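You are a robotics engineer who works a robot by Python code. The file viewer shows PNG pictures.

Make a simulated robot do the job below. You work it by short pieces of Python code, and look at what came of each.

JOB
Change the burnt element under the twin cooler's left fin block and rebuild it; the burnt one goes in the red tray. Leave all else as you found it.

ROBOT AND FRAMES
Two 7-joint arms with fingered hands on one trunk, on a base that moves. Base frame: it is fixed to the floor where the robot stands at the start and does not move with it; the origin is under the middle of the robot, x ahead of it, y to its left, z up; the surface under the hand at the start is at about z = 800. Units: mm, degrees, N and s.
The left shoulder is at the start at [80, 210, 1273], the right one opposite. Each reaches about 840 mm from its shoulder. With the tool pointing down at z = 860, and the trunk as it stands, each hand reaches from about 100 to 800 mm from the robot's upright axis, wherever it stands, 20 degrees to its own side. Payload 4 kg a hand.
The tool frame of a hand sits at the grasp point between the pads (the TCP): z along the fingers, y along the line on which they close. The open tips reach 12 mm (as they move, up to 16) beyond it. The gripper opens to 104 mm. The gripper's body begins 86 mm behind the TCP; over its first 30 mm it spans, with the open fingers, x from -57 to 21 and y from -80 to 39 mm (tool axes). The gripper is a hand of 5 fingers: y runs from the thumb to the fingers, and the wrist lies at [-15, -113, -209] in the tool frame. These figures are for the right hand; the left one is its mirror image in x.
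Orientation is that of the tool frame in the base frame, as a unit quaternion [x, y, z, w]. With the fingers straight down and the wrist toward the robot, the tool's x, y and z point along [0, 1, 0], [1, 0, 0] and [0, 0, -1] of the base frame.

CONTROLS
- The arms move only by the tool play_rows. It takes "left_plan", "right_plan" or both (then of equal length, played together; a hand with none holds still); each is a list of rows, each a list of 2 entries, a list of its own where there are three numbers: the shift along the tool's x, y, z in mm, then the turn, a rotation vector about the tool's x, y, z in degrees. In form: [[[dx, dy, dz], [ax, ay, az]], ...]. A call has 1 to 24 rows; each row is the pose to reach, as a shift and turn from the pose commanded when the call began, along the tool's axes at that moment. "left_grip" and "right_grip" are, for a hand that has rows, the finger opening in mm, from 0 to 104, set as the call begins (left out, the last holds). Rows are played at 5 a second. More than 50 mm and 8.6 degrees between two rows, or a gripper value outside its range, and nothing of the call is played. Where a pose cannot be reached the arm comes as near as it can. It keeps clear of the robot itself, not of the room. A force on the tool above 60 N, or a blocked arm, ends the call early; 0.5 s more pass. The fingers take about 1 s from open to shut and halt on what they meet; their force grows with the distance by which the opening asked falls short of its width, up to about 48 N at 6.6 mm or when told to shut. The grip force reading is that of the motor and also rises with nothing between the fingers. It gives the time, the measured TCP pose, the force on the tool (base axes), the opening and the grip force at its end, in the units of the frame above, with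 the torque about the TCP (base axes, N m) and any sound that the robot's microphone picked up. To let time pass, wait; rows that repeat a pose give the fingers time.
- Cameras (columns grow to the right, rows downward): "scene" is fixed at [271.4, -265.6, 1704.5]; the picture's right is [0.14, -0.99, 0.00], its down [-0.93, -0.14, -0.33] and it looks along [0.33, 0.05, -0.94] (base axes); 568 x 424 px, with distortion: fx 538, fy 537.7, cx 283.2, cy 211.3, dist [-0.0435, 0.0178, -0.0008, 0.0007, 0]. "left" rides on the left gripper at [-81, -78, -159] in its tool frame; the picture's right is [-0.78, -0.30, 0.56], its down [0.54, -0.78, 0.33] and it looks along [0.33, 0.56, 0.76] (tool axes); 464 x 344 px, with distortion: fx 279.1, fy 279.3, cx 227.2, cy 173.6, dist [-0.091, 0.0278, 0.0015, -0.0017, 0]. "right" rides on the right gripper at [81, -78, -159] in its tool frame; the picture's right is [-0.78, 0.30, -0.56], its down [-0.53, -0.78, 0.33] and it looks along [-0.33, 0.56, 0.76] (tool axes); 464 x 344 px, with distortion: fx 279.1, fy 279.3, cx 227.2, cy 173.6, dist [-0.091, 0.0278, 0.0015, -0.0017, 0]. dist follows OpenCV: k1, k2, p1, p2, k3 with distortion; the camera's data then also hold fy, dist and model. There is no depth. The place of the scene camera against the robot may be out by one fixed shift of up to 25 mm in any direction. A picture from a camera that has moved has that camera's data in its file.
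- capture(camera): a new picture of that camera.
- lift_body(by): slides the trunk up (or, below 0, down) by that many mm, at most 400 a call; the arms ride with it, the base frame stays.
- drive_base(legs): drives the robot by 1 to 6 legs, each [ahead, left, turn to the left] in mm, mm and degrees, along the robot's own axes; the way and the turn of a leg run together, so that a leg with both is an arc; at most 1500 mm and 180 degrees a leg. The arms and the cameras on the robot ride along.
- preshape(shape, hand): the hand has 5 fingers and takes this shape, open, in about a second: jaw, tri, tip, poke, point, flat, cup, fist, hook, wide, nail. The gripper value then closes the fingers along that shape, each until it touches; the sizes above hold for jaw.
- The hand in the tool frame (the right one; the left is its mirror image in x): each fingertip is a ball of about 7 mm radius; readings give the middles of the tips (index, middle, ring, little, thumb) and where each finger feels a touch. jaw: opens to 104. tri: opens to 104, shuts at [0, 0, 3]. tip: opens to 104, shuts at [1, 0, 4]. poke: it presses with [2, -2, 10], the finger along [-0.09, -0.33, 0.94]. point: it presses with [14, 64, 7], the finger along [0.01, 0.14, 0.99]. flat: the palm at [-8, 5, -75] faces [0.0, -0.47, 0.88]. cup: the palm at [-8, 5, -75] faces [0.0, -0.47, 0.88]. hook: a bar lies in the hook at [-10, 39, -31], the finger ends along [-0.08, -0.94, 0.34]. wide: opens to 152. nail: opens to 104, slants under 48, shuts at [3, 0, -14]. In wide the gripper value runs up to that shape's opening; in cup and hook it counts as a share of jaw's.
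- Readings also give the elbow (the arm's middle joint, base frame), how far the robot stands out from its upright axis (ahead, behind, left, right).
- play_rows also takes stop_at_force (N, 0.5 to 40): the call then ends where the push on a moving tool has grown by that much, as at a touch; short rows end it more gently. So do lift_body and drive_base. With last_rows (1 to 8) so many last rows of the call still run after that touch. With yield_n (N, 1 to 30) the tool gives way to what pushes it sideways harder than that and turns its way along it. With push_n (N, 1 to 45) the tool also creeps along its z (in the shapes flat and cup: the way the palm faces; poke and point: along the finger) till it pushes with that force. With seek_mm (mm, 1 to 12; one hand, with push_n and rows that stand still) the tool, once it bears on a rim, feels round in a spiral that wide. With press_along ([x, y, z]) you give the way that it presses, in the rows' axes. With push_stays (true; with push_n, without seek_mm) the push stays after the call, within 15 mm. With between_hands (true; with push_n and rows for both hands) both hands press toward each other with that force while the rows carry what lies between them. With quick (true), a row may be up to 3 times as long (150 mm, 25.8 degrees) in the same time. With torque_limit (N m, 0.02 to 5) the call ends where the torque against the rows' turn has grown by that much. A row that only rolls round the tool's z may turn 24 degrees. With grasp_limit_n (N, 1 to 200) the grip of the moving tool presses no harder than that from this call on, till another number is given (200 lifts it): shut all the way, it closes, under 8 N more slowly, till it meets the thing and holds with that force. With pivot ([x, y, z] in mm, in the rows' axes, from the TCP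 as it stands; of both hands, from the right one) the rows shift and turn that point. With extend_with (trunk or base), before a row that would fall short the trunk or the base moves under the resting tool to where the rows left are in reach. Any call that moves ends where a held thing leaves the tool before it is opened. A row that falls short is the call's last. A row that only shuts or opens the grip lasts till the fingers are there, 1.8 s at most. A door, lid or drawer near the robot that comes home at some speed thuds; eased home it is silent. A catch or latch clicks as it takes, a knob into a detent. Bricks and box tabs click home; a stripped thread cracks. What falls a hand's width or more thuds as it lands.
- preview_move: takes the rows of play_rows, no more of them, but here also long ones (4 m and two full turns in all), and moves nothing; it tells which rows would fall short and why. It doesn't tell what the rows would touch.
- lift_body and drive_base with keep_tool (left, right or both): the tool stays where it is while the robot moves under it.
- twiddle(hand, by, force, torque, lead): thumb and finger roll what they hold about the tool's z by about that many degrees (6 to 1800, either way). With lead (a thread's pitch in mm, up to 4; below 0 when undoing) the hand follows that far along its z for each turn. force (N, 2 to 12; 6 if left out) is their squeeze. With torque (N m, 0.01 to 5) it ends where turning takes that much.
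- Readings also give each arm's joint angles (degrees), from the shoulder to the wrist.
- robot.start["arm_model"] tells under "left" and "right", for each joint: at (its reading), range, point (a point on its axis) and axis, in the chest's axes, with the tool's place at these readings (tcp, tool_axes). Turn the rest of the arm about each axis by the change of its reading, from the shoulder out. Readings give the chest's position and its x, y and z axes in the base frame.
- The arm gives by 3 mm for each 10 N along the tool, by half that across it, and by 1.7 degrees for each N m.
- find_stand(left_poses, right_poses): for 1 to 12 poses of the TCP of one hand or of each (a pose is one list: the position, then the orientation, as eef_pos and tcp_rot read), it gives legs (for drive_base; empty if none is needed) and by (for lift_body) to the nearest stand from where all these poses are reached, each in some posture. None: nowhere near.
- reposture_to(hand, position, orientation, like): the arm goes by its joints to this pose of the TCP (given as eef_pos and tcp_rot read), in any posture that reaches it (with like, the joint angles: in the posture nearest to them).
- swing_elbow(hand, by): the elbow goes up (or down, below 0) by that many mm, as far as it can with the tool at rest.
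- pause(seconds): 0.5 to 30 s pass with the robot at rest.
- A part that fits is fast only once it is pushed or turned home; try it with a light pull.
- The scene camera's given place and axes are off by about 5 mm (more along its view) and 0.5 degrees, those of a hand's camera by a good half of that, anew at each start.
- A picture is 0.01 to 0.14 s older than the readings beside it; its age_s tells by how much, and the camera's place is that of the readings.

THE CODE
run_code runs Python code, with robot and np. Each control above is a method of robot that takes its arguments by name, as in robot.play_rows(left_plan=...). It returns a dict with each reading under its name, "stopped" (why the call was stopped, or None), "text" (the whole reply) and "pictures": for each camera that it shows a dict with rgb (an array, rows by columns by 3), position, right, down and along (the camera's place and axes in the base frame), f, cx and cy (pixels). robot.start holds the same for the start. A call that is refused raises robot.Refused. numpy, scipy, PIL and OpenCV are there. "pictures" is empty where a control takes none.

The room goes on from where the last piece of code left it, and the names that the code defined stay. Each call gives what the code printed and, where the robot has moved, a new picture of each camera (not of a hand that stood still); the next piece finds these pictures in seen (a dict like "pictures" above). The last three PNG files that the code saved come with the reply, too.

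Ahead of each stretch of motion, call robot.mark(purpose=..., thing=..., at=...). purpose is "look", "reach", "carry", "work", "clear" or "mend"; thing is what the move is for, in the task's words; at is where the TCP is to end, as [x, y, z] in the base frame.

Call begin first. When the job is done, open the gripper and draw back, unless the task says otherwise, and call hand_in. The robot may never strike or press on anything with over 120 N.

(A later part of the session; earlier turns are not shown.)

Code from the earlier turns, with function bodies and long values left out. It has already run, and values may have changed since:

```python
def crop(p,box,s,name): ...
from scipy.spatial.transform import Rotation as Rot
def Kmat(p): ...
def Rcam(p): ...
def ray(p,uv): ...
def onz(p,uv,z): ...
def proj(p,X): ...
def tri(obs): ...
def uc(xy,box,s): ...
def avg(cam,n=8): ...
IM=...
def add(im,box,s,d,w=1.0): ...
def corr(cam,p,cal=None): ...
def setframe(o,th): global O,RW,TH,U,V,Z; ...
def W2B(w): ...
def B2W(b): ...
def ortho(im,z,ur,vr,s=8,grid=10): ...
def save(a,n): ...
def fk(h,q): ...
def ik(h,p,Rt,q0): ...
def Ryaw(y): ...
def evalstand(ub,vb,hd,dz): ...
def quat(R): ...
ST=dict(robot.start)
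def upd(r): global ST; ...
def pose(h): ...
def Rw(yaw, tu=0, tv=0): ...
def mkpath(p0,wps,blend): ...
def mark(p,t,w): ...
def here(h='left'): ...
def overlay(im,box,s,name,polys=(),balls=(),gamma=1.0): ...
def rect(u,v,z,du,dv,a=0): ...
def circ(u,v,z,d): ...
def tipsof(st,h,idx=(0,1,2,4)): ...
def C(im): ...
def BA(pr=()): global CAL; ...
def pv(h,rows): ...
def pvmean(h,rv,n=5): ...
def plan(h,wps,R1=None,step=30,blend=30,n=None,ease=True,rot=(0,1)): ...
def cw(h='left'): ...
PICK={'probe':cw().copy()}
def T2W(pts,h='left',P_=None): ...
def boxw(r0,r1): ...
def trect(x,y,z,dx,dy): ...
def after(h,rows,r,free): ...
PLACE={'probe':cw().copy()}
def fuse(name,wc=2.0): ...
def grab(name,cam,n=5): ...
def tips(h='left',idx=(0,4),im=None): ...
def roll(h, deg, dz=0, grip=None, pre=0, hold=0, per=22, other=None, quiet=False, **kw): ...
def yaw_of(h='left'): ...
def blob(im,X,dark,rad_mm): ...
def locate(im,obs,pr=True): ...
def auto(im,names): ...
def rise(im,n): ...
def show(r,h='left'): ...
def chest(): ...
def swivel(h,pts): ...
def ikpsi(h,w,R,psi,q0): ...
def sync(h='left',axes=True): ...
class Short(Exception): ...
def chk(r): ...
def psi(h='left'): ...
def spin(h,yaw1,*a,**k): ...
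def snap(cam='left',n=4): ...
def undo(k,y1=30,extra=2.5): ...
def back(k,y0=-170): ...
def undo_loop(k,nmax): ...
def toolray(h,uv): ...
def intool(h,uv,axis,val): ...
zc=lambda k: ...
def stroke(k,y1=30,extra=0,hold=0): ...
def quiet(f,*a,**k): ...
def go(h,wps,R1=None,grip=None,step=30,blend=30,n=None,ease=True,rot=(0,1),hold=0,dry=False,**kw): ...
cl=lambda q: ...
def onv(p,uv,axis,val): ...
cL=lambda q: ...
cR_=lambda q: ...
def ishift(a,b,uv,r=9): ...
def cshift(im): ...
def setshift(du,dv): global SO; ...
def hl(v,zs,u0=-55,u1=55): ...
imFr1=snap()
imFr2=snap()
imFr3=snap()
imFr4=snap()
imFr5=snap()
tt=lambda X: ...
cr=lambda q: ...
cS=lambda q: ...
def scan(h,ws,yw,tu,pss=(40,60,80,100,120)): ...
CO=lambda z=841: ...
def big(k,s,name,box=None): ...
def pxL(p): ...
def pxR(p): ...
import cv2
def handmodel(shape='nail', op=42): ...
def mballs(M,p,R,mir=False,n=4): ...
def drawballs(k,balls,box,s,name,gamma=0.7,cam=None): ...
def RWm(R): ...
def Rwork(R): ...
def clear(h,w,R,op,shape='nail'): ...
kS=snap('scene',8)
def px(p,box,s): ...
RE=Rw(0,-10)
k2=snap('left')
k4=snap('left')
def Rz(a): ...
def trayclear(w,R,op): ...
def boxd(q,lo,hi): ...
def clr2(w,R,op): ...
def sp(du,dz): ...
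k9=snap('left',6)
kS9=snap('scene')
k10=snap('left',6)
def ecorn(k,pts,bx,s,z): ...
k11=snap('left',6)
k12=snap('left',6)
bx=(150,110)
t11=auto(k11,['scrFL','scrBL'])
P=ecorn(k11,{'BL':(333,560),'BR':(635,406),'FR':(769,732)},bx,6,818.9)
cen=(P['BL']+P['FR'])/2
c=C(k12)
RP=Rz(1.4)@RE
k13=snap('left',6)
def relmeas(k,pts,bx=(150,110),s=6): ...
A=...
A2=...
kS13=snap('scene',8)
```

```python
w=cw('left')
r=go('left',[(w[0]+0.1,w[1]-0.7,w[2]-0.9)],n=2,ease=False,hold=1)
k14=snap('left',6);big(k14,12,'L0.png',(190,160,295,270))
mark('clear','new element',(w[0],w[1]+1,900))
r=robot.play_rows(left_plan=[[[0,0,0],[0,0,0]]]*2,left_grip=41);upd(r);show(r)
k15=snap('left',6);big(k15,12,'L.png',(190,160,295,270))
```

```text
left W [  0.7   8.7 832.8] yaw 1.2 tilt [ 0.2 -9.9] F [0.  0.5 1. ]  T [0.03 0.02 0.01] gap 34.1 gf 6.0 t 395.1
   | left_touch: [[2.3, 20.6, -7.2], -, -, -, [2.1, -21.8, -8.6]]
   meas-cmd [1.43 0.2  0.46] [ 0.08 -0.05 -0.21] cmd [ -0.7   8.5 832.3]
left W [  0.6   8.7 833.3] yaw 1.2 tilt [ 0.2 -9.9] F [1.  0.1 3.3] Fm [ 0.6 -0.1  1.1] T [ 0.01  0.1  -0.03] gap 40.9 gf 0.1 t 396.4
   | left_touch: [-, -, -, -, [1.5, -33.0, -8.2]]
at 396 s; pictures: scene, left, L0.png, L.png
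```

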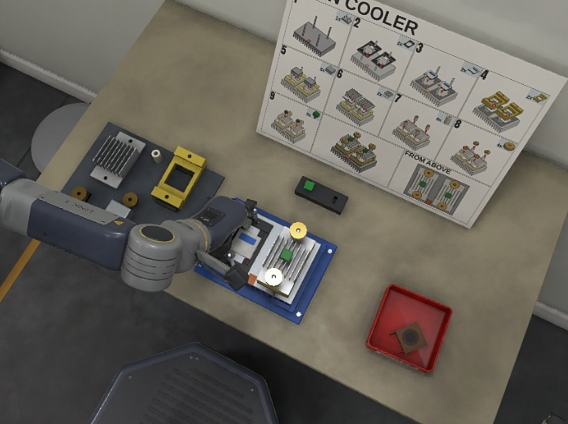

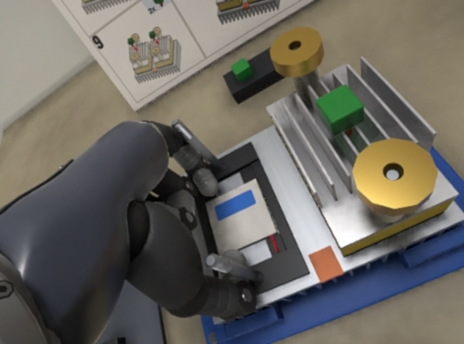

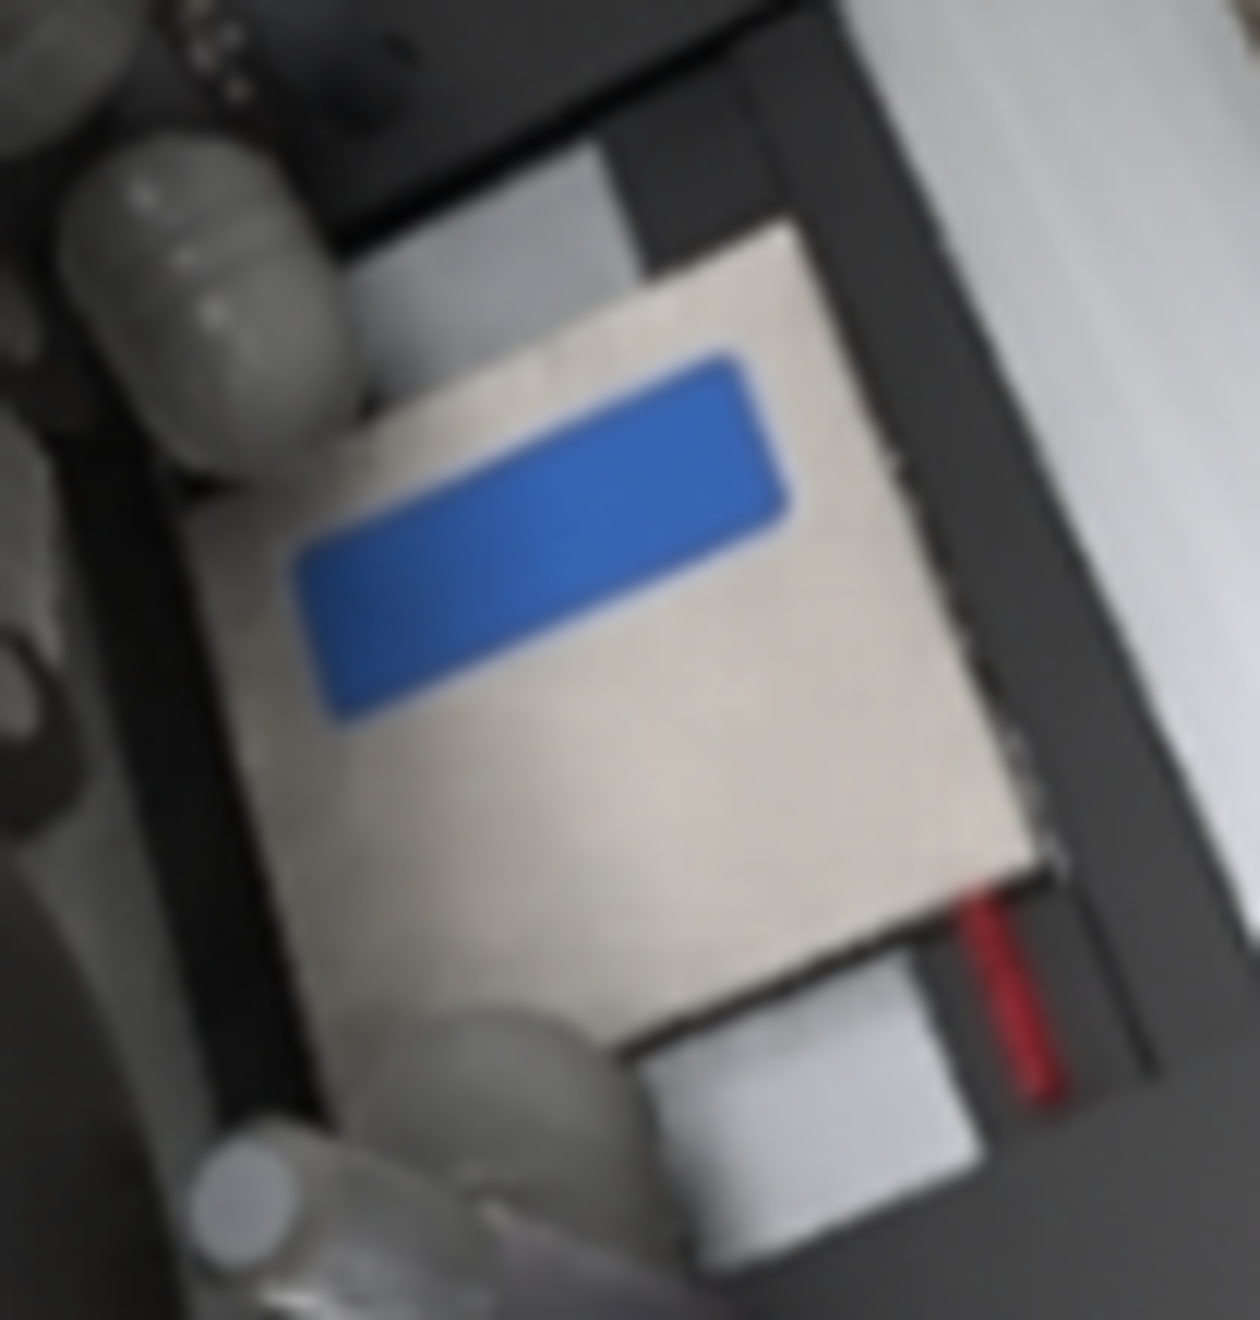

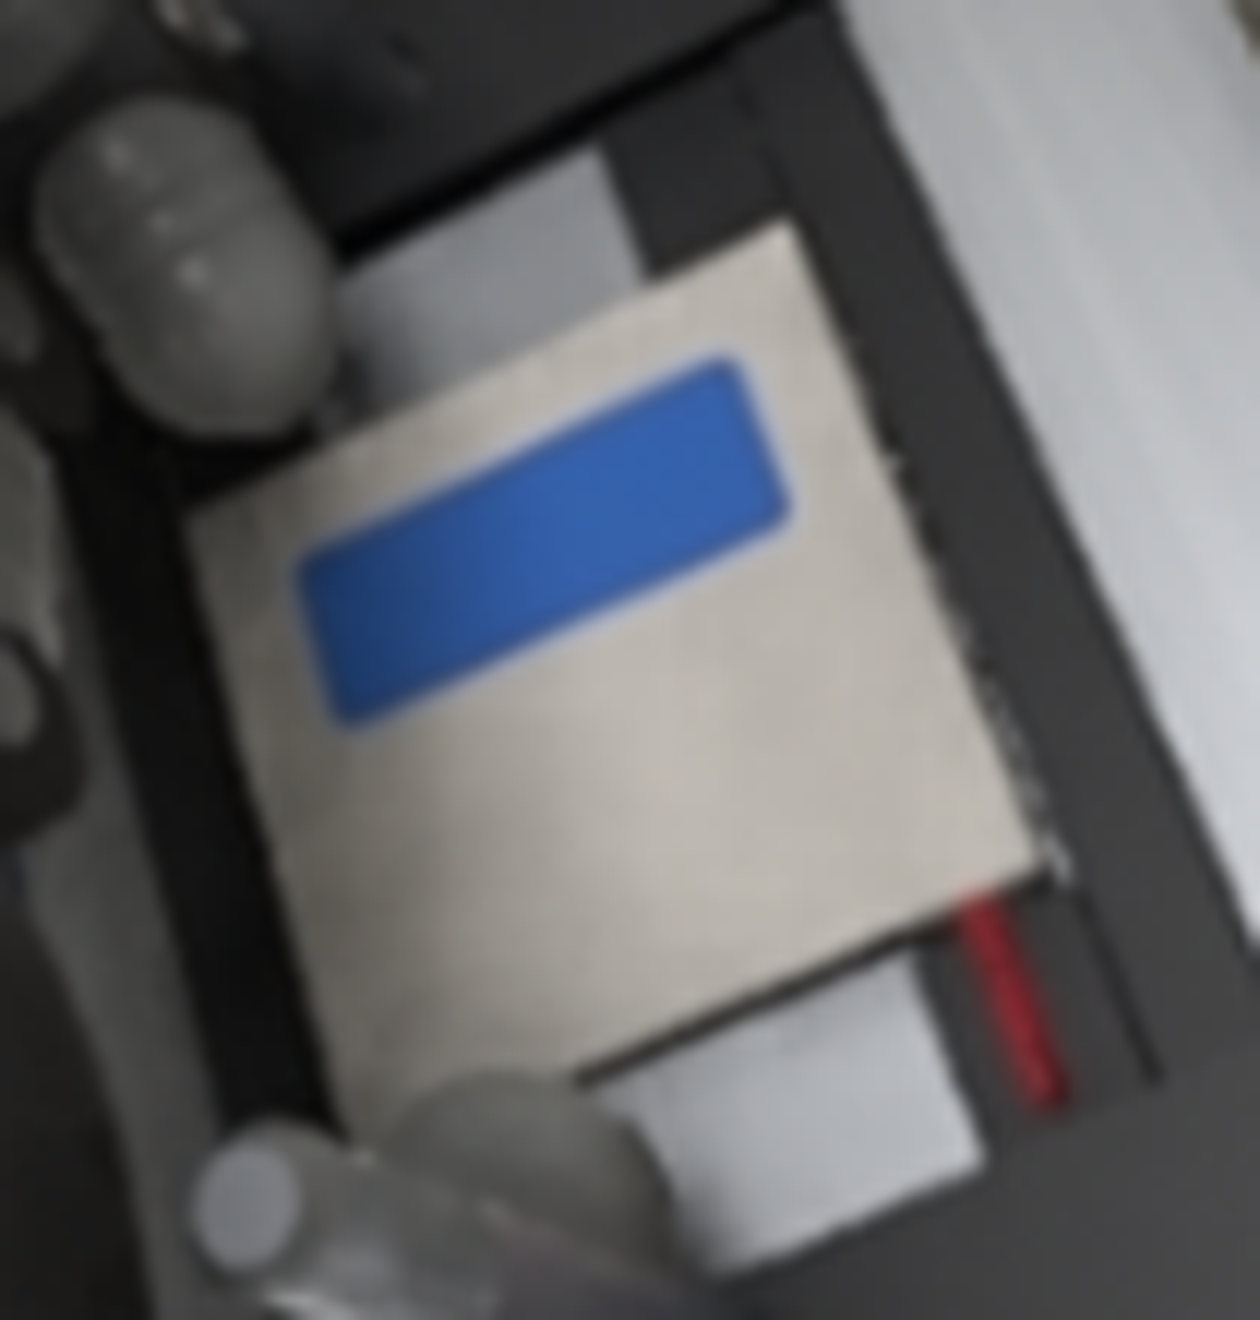

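```python
w=cw('left')
r=go('left',[(w[0],w[1]+1.8,w[2]+5),(0,10.5,905)],R1=RE,n=7,blend=3)
k16=snap('left',8);big(k16,12,'L.png',(222,190,322,290))
kS16=snap('scene',8);big(kS16,16,'S.png',(215,210,280,275))
```

```text
left W [  0.    9.4 906.4] yaw 0.1 tilt [-0.2 -9.8] F [ 0.5  0.1 -0.4]  T [ 0.   -0.01 -0.04] gap 40.8 gf 0.1 t 398.3
   meas-cmd [ 0.03 -1.1   1.4 ] [0.11 0.19 0.1 ] cmd [ -0.   10.5 905. ]
at 398 s; pictures: scene, left, L.png, S.png
```

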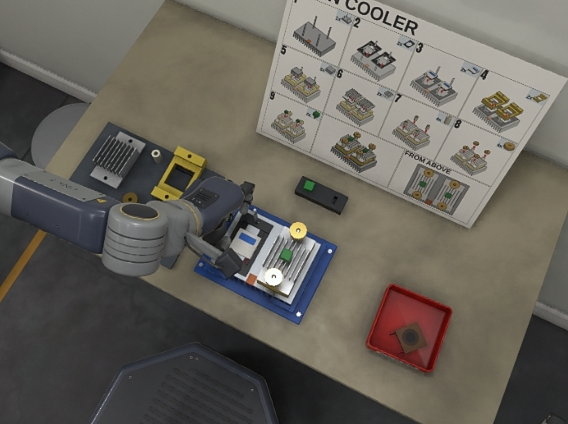

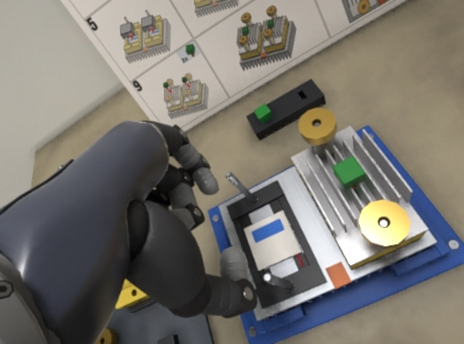

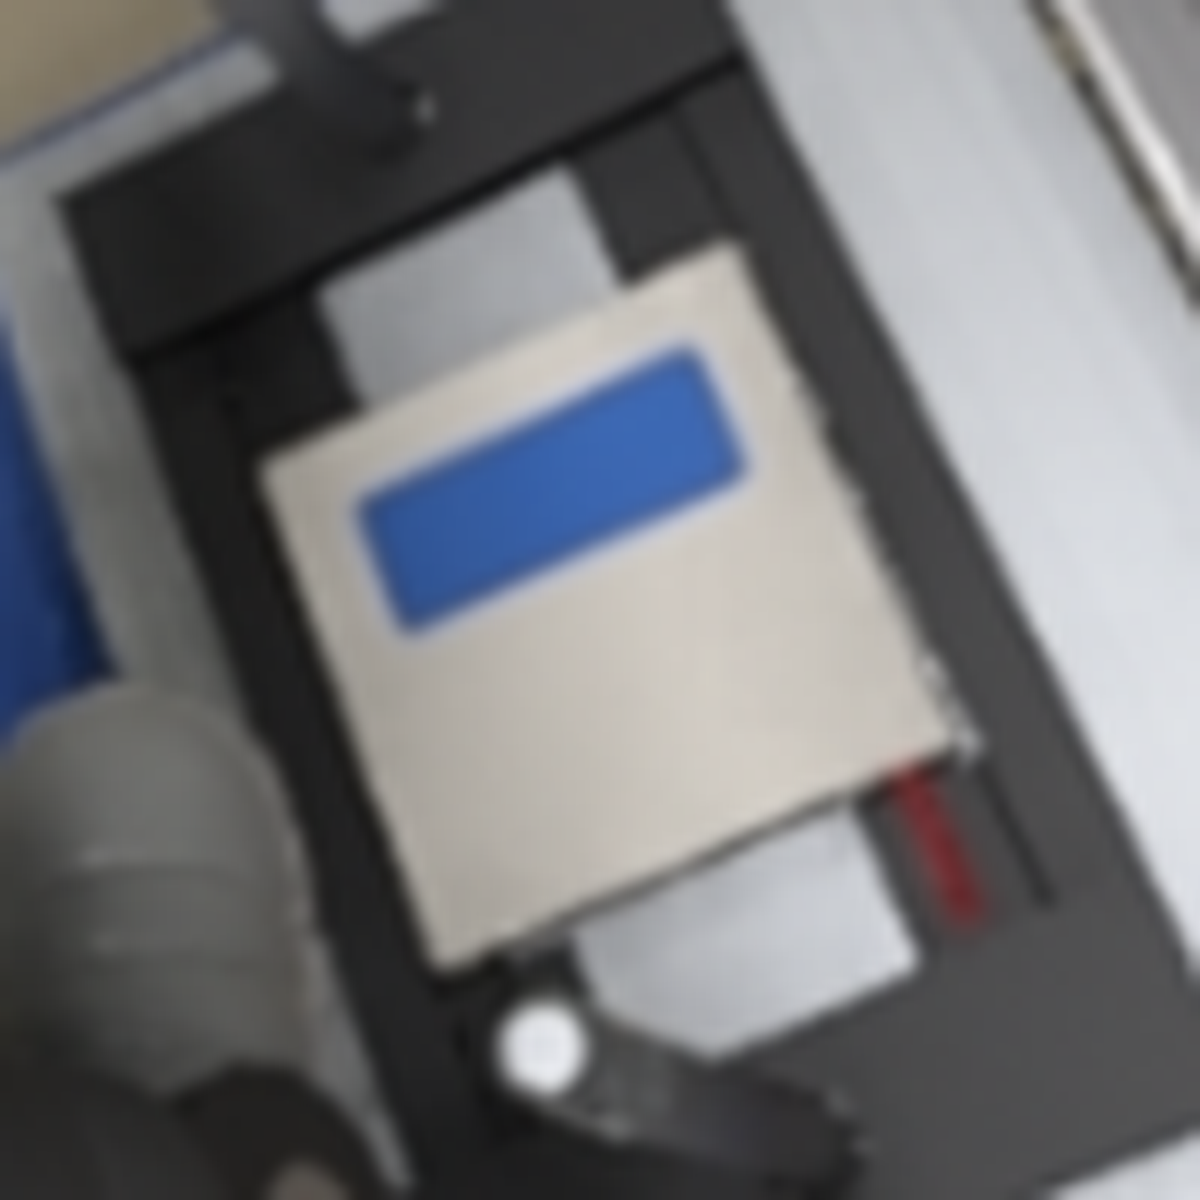

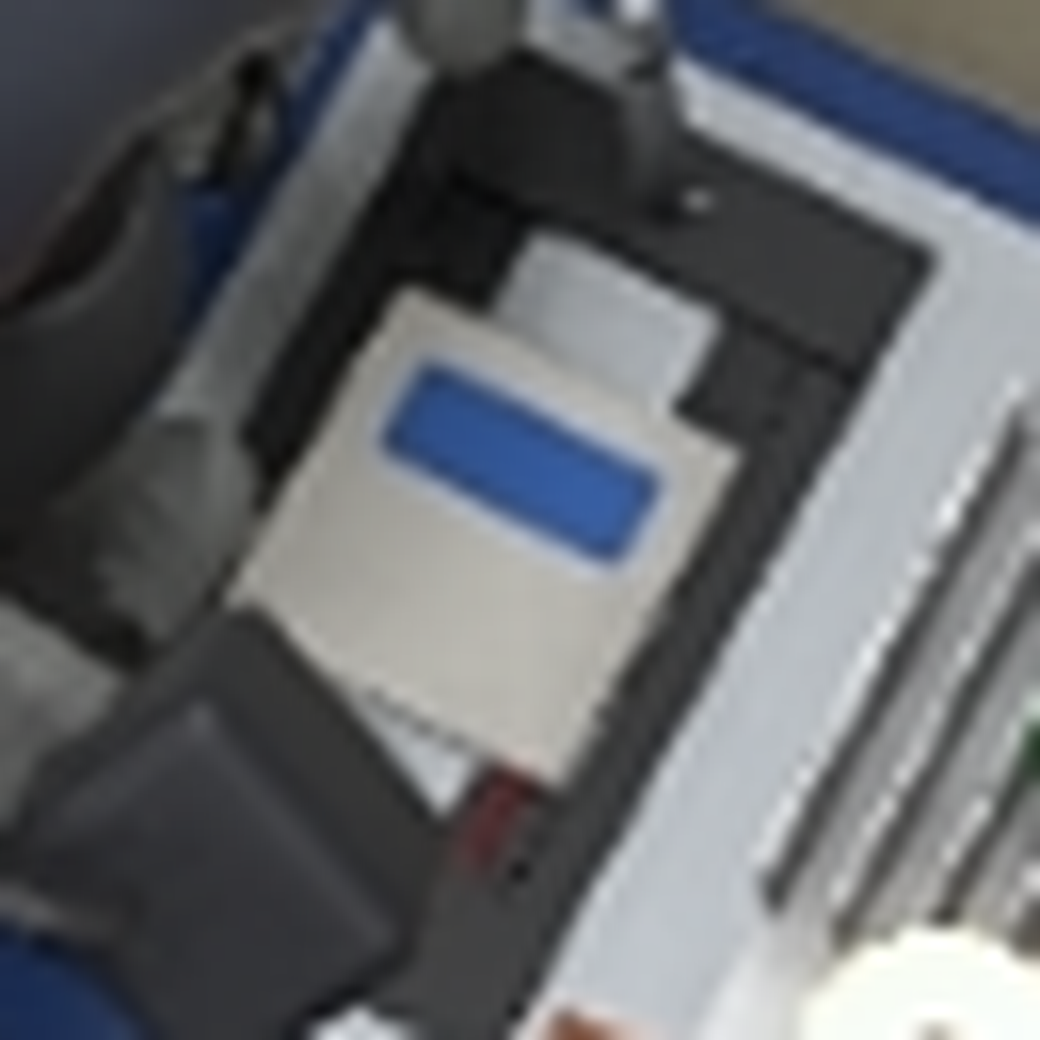

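```python
big(kS13,12,'S.png',(135,135,220,220))
print(PICK,PLACE)
print([ (k,IM[k][0]) for k in IM if k.startswith('L')][-60:], imFr1,imFr2,imFr3,imFr4,imFr5)
```

```text
{'probe': array([  0.6,  -0.2, 899.3]), 'slF': array([-40.4,  -0.1, 888.5]), 'slB': array([ 41.5,   0.1, 888.3]), 'fin': array([ -0. ,   0.1, 882. ]), 'blk': array([  0.2,   0.3, 859.4]), 'frame': array([  0.5, -16.5, 856. ])} {'probe': array([146.3, -48. , 828.3]), 'nutB': array([-52. , 301.5, 830.8]), 'nutF': array([-17. , 222. , 814.3]), 'slF': array([-78. , 258. , 828.3]), 'slB': array([ 75.7, 220.8, 829.4]), 'fin': array([ 38.5, 280. , 837. ]), 'frame': array([ 48. , 145.5, 827.6]), 'blk': array([-55. , 220. , 835.6])}
[('L_12', 'left'), ('L_13', 'left'), ('L_14', 'left'), ('L_15', 'left'), ('L_16', 'left'), ('L_18', 'left'), ('L_19', 'left'), ('L_20', 'left'), ('L_21', 'left'), ('L_22', 'left'), ('L_24', 'left'), ('L_25', 'left'), ('L_26', 'left'), ('L_27', 'left'), ('L_28', 'left'), ('L_29', 'left'), ('L_30', 'left'), ('L_31', 'left'), ('L_34', 'left'), ('L_36', 'left'), ('L_37', 'left'), ('L_38', 'left'), ('L_39', 'left'), ('L_41', 'left'), ('L_44', 'left'), ('L_45', 'left'), ('L_46', 'left'), ('L_49', 'left'), ('L_50', 'left'), ('L_51', 'left'), ('L_52', 'left'), ('L_53', 'left'), ('L_54', 'left'), ('L_56', 'left'), ('L_57', 'left'), ('L_59', 'left'), ('L_60', 'left'), ('L_61', 'left'), ('L_63', 'left'), ('L_64', 'left'), ('L_66', 'left'), ('L_68', 'left'), ('L_70', 'left'), ('L_74', 'left'), ('L_76', 'left'), ('L_77', 'left'), ('L_78', 'left'), ('L_79', 'left'), ('L_80', 'left'), ('L_81', 'left'), ('L_82', 'left'), ('L_83', 'left'), ('L_84', 'left'), ('L_86', 'left'), ('L_87', 'left'), ('L_88', 'left'), ('L_89', 'left'), ('L_91', 'left'), ('L_92', 'left'), ('L_93', 'left')] L_51 L_52 L_53 L_54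 L_56
at 398 s; pictures: S.png
```

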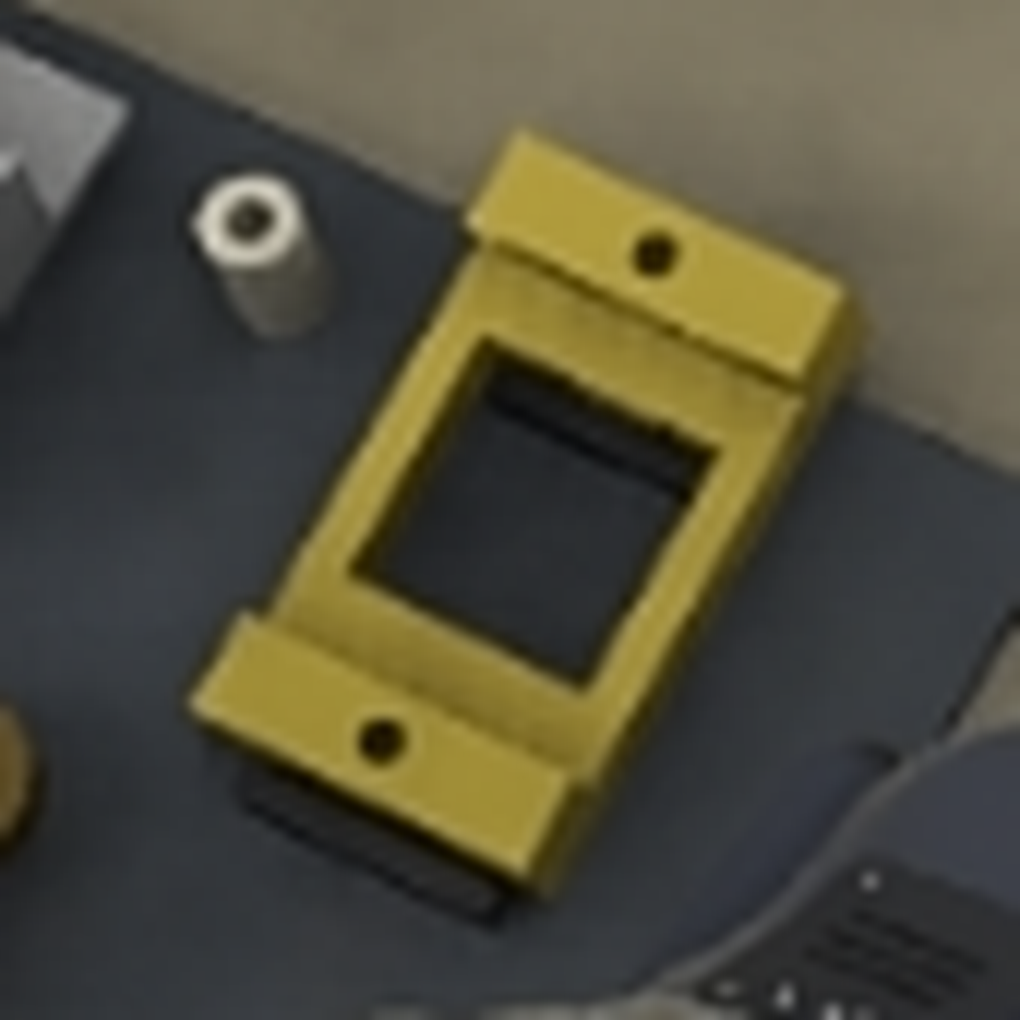

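```python
c=C(kS13)
hN=[B2W(onz(c,px(p,(135,135),12),831.1)) for p in[(383,741),(654,255)]]
hO=[B2W(onz(C(kS),px(p,(90,130),9),831.1)) for p in[(653,626),(875,281)]]
print(hN,hO,np.mean(hN,0),np.mean(hO,0),[np.degrees(np.arctan2(*(h[1]-h[0])[[1,0]])) for h in(hN,hO)])
def mont(keys,box,s,name):
    ims=[cv2.resize(np.ascontiguousarray(np.clip(IM[k][1]['rgb'],0,255).astype(np.uint8)[box[1]:box[3],box[0]:box[2]]),None,fx=s,fy=s,interpolation=cv2.INTER_CUBIC) for k in keys]
    save(np.hstack(ims),name)
mont([imFr1,imFr2],(130,90,350,344),3.5,'A.png');mont([imFr3,imFr4],(130,90,350,344),3.5,'B.png');mont([imFr5],(130,90,350,344),3.5,'C.png')
for k in(imFr1,imFr2,imFr3,imFr4,imFr5): print(k,np.round(B2W(IM[k][2][0]),1))
```

```text
[array([ 13.02768358, 160.50913008, 831.1       ]), array([ 97.18742445, 164.86194042, 831.1       ])] [array([  5.1467577 , 164.51511202, 831.1       ]), array([ 87.01065129, 163.52933509, 831.1       ])] [ 55.10755402 162.68553525 831.1       ] [ 46.07870449 164.02222356 831.1       ] [np.float64(2.9607462128625732), np.float64(-0.689902782005827)]
L_51 [ -0.  -17.3 856.2]
L_52 [ -0.2 -17.2 868.9]
L_53 [  0.4 -16.3 927.2]
L_54 [ 48.  145.8 827.6]
L_56 [ 47.6 145.8 828.1]
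at 398 s; pictures: A.png, B.png, C.png
```

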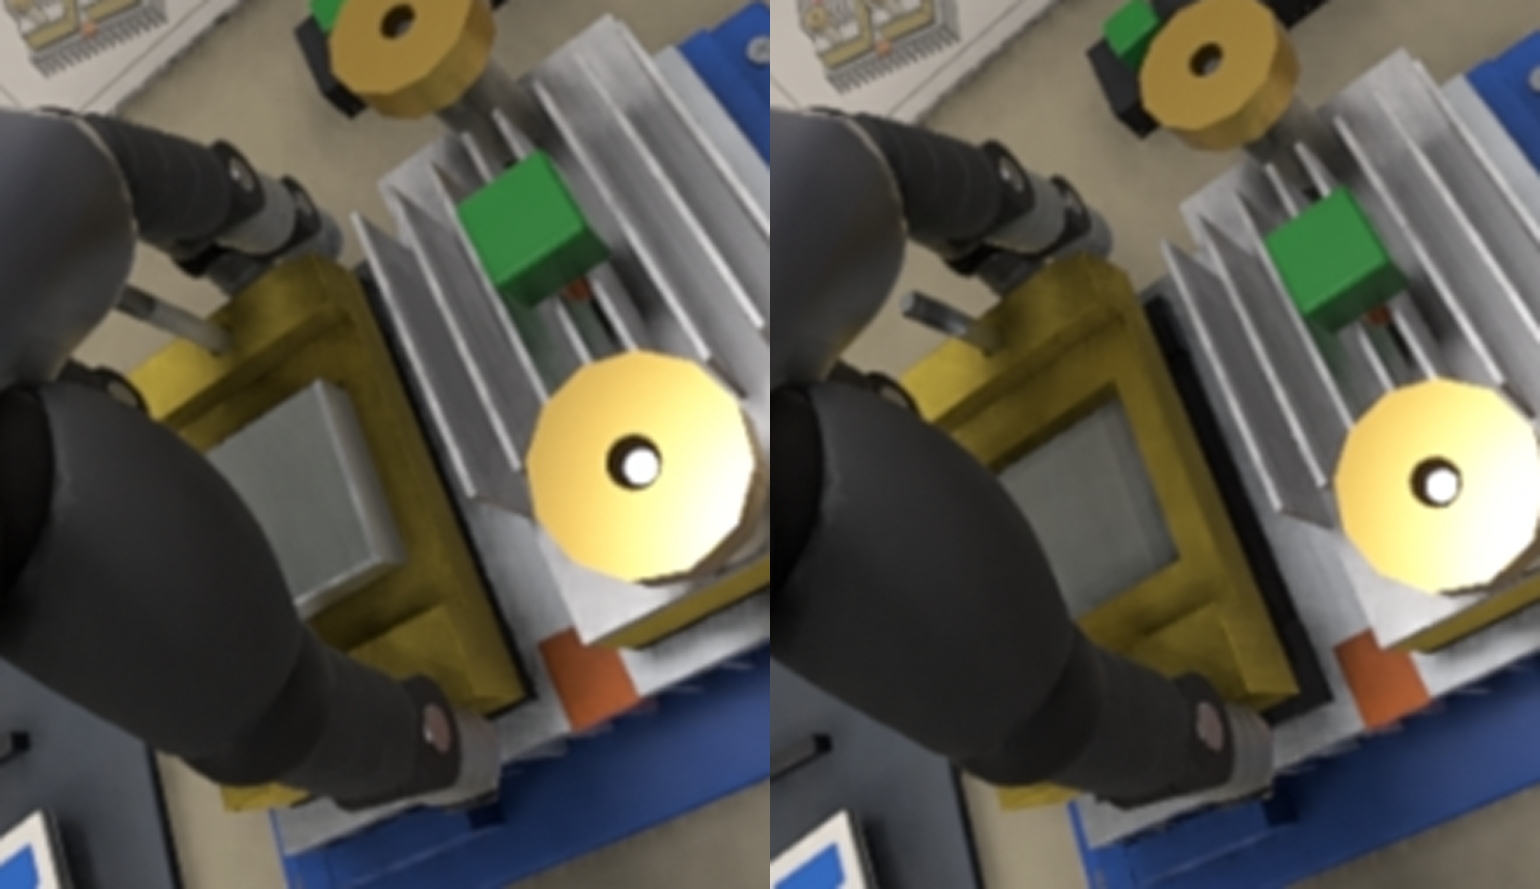

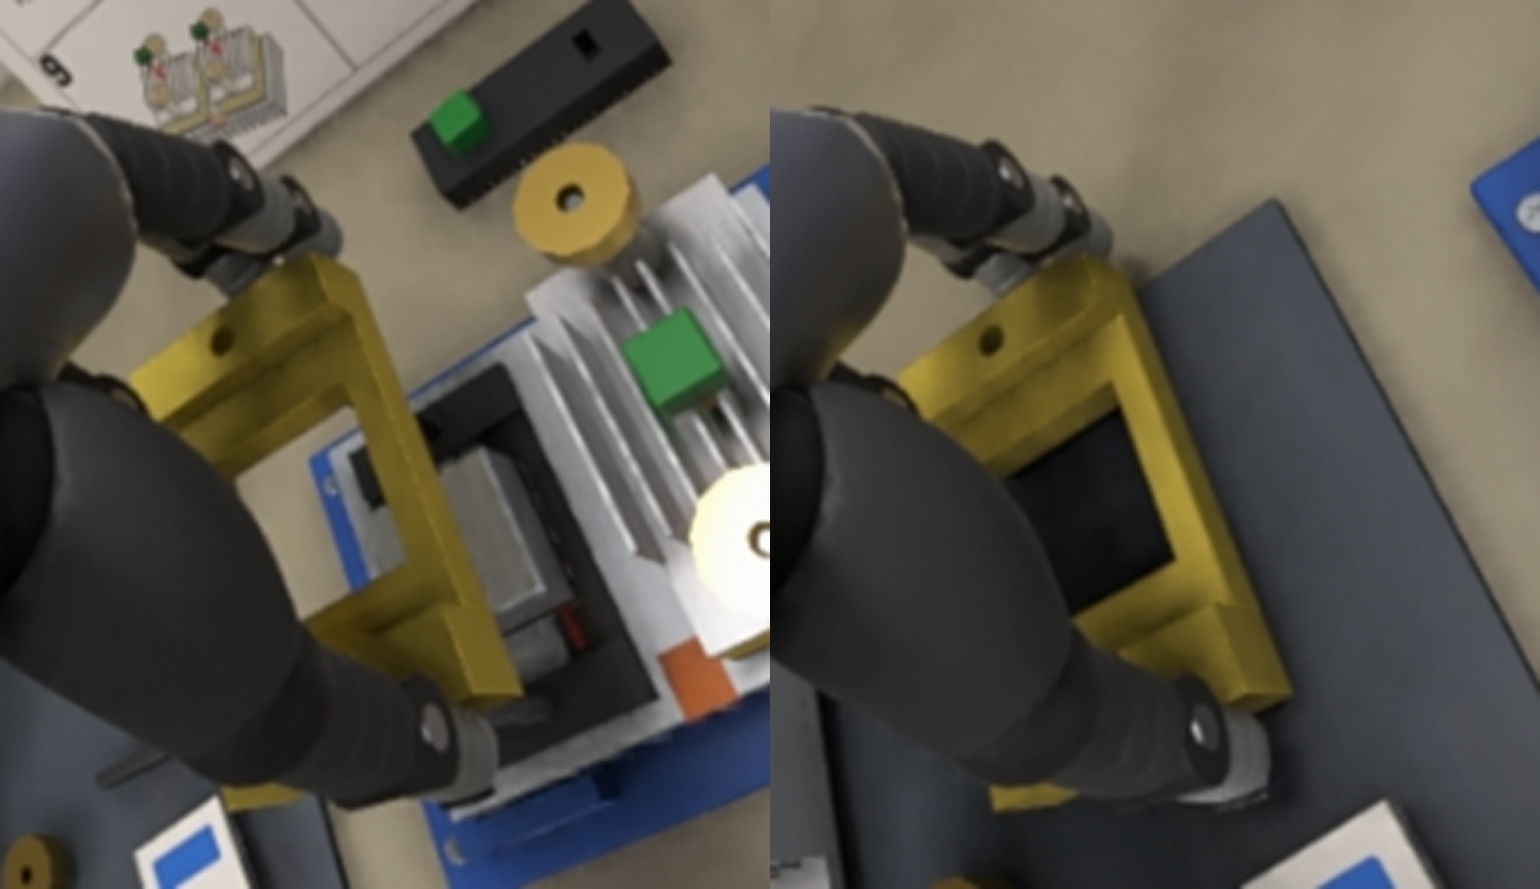

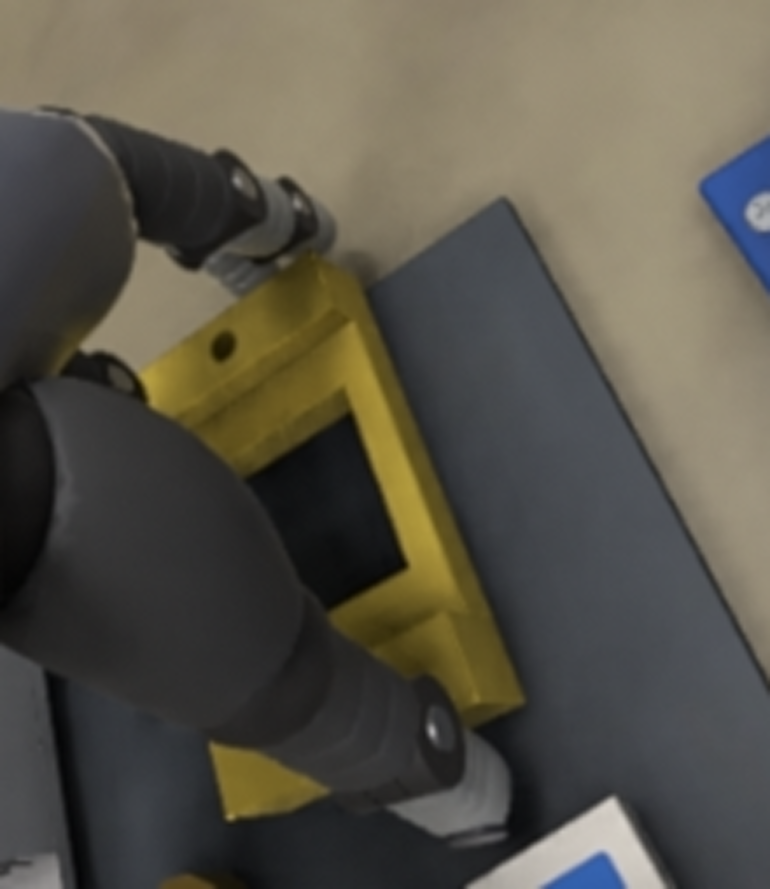

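```python
mont([k10,k11],(135,45,250,190),6.5,'A.png')
big(k16,8,'B.png',(90,265,190,344))
```

```text
at 398 s; pictures: A.png, B.png
```

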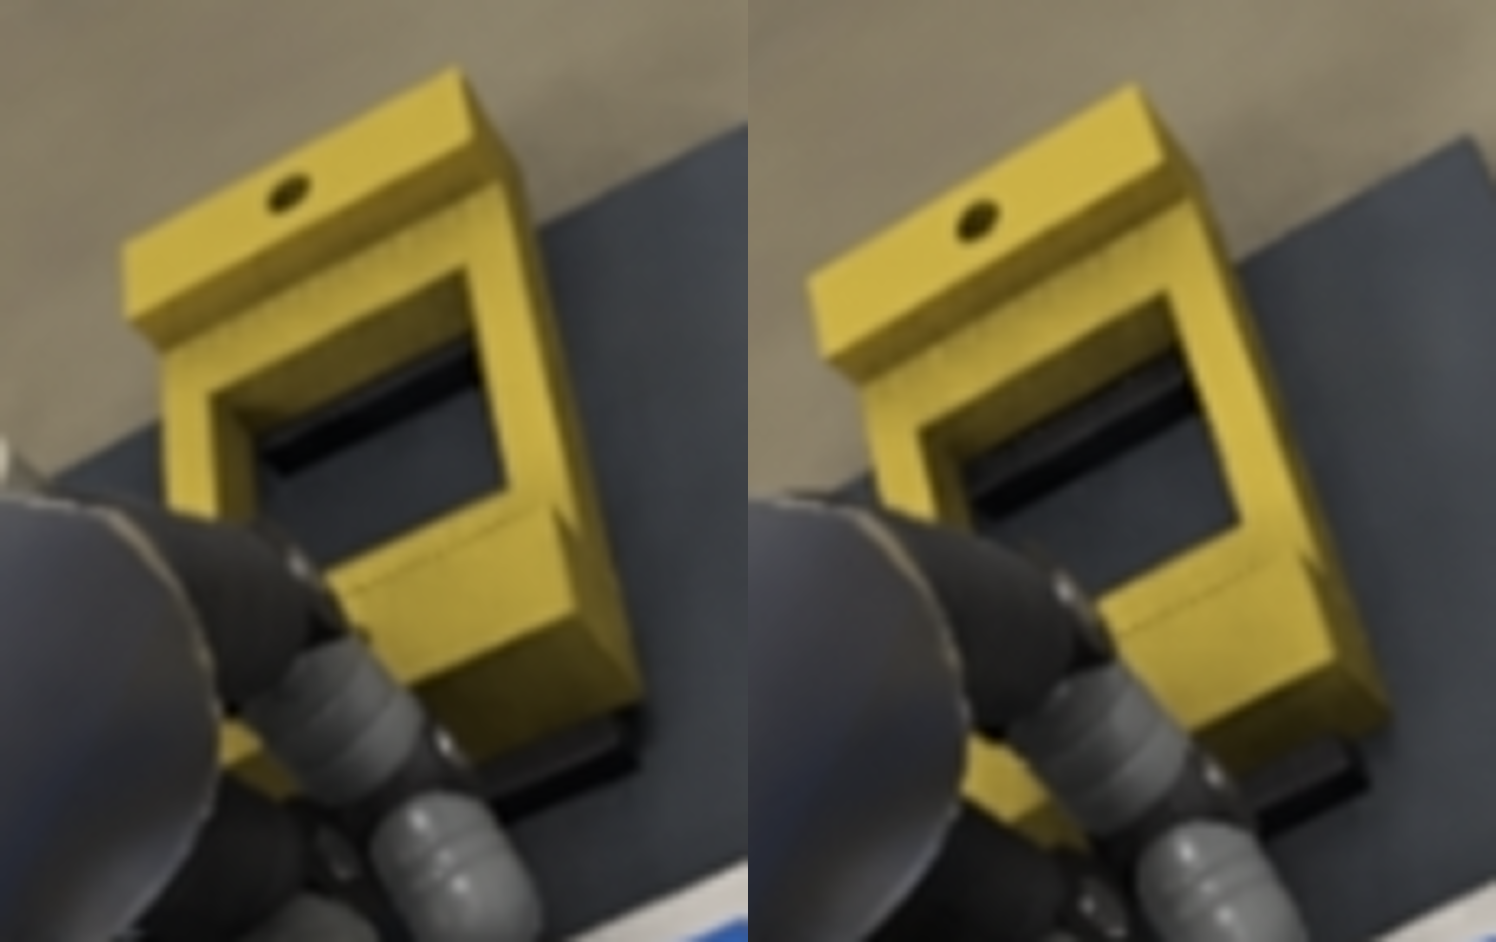

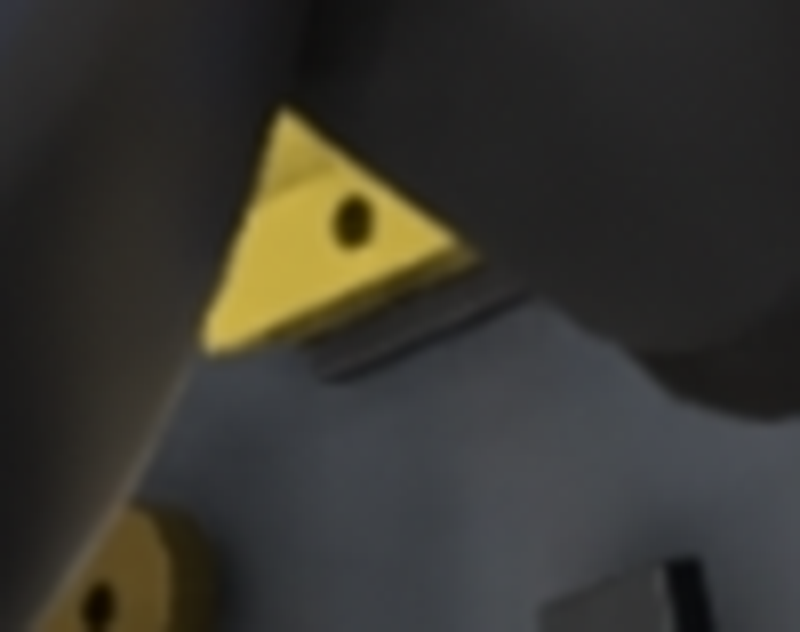

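```python
from scipy.optimize import least_squares
FRM={'hF':(-41,0,19),'hB':(41,0,19),'BL':(49.3,28,19),'BR':(49.3,-28,19),'FL':(-49.3,28,19),'FR':(-49.3,-28,19),'BLi':(33,28,19),'BRi':(33,-28,19),'FLi':(-33,28,19),'FRi':(-33,-28,19),'wBL':(21,21,12),'wBR':(21,-21,12),'wFR':(-21,-21,12),'wFL':(-21,21,12),'FRb':(-49.3,-28,0)}
def fitpart(MOD,obs,x0,pr=True,prior=None):
    def T(x,q): return np.array(x[:3])+Rot.from_rotvec(np.radians(x[3:6])).apply(q)
    def f(x):
        e=[(proj(C(k),W2B(T(x,np.array(MOD[n],float))))[0]-uv) for k,n,uv in obs]
        e=np.concatenate(e)
        if prior is not None: e=np.concatenate([e,(x-np.array(x0))/np.array(prior)*0.3])
        return e
    s=least_squares(f,np.array(x0,float),loss='soft_l1',f_scale=0.7)
    if pr: print('pose',np.round(s.x,2),'res',np.round(s.fun,1))
    return s.x
o=[]
for n,p in {'hF':(383,741),'hB':(654,255),'BL':(519,127),'BR':(848,287),'FL':(187,703),'FR':(527,876),'BLi':(464,221),'FLi':(243,612),'wBL':(485,337),'wBR':(721,449),'wFR':(586,692),'wFL':(348,573)}.items(): o.append((kS13,n,px(p,(135,135),12)))
for n,p in {'hB':(978,221),'BL':(807,277),'BR':(1137,84),'FR':(1335,659),'BLi':(824,360),'BRi':(1165,157),'wBL':(918,428),'wBR':(1168,289),'wFR':(1241,523)}.items(): o.append((k11,n,px((p[0]-748,p[1]),(135,45),6.5)))
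print(auto(k16,['scrFL','scrBL','scrFR','orange']))
o.append((k16,'hF',px((353,222),(90,265),8)));o.append((k16,'FL',px((205,356),(90,265),8)))
xF=fitpart(FRM,o,[55,162,809,0,-6,3])
# the frame as it was held before
o2=[(imFr3,n,px(p,(130,90),3.5)) for n,p in {'hB':(222,341),'BR':(315,253),'wBR':(343,381),'wFR':(408,558),'FRb':(524,692),'BL':(130,376)}.items()]
print(auto(imFr3,['scrBL','scrFL','nutBR']))
x3=fitpart(FRM,o2,[0,0,911,0,0,0],prior=[5,5,1,1,1,3])
```

```text
4 features
L_93 located TCP [  0.07   9.63 906.2 ] shift [0.03 0.01 0.12] res [ 0.3  0.5  0.2  0.1  0.3  0.2 -1.9 -1.9]
[  0.07138806   9.63346453 906.19941255]
pose [ 57.87 163.28 810.73   0.26  -6.93   0.05] res [-0.  -0.2  0.2 -0.   0.2  0.1  0.1 -0.1  0.2  0.2 -0.5 -0.3  0.2  0.1  0.2 -0.3 -0.5 -0.9  0.3 -0.3 -0.   0.1 -0.7 -0.2  0.2  0.3  0.3  0.2  0.1 -0.1  0.1  0.1  0.2 -0.  -0.   0.9 -1.5 -0.5 -0.4
 -1.3  0.5 -0.3  0.   0.6  0.4  0.5]
2 features
L_53 located TCP [  0.84 -16.44 927.45] shift [ 0.64  0.53 -0.63] res [ 1.6 -0.2 -0.7  0.1]
[  0.84381732 -16.43506903 927.4461715 ]
pose [  2.73   3.06 909.39   2.76   1.2    0.93] res [ 1.2  0.9 -0.4 -1.   0.  -0.6  0.3  0.2 -0.3  0.1 -0.3  0.2  0.2  0.2 -0.5  0.8  0.4  0.1]
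at 398 s; pictures: none, as the robot has not moved
```

```python
def Rv_(a): return Rot.from_rotvec(V*np.radians(a)).as_matrix()
def Ru_(a): return Rot.from_rotvec(U*np.radians(a)).as_matrix()
c=C(k11)
for nm,p,z in [('rail top FR',(1345-748,760),812.1),('rail bot FR',(1370-748,790),804),('rail top BR',(1330-748,735),812.1)]: print(nm,np.round(B2W(onz(c,px(p,(135,45),6.5),z)),1))
c=C(k10)
for nm,p,z in [('rail top FR',(620,737),812.1),('rail bot FR',(638,768),804)]: print(nm,np.round(B2W(onz(c,px(p,(135,45),6.5),z)),1))
RF=Rv_(-5.2)@Rw(0)
mark('reach','yellow frame',(56,146.8,827.4))
r=go('left',[(8,50,915),(54,146.8,885)],R1=RF,n=9,blend=30)
r=robot.preshape(shape='tri',hand='left');upd(r);print(ST['left_fingertips'],ST['left_finger_gap'])
k17=snap('left',8);big(k17,3,'L.png');kS17=snap('scene',8)
```

```text
rail top FR [  1.8 140.6 812.1]
rail bot FR [  2. 141. 804.]
rail top BR [  6.  141.5 812.1]
rail top FR [  2.  140.3 812.1]
rail bot FR [  2.5 141.5 804. ]
left W [ 54.1 146.7 885.3] yaw -0.1 tilt [ 5.2 -0.1] F [-0.1  0.6  0.2]  T [ 0.03 -0.03 -0.02] gap 40.8 gf 0.0 t 400.5
   meas-cmd [ 0.07 -0.11  0.3 ] [-0.05  0.02 -0.09] cmd [ 54.  146.8 885. ]
[[-8.0, 57.2, 3.5], [8.7, 55.2, 3.8], [26.0, -6.5, -54.8], [36.2, -8.3, -62.2], [-1.5, -58.9, 3.0]] 94.1
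at 402 s; pictures: scene, left, L.png
```

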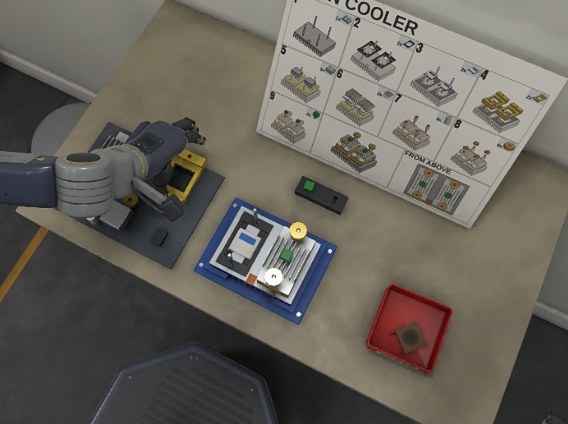

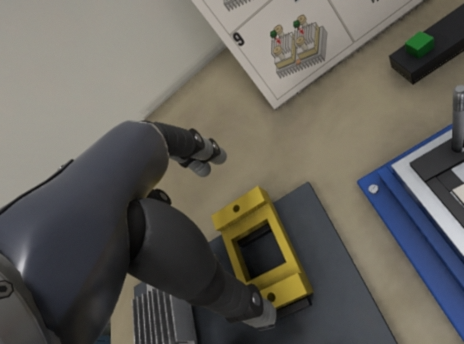

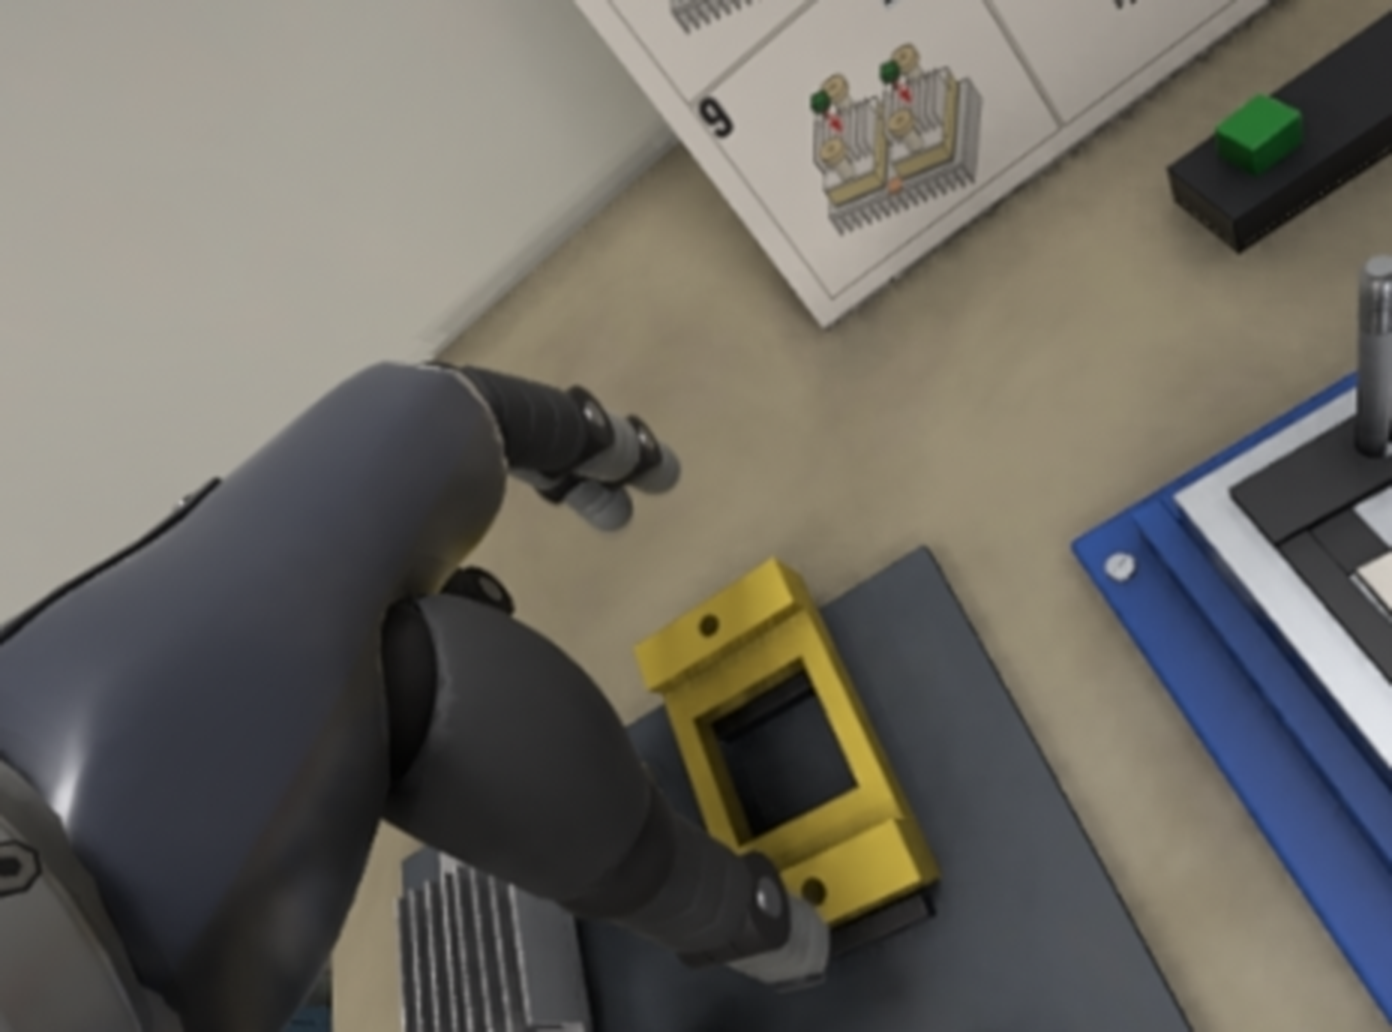

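```python
t17=auto(k17,['scrBL'])
big(k17,9,'A.png',(200,175,330,335));big(kS17,16,'S.png',(210,205,285,285))
r_=robot.capture(camera='left');print([l for l in r_['text'].split('\n') if 'left_fing' in l])
```

```text
1 features
L_95 located TCP [ 53.9  146.79 885.3 ] shift [0.16 0.1  0.1 ] res [-0. -0.]
[]
at 402 s; pictures: A.png, S.png
```

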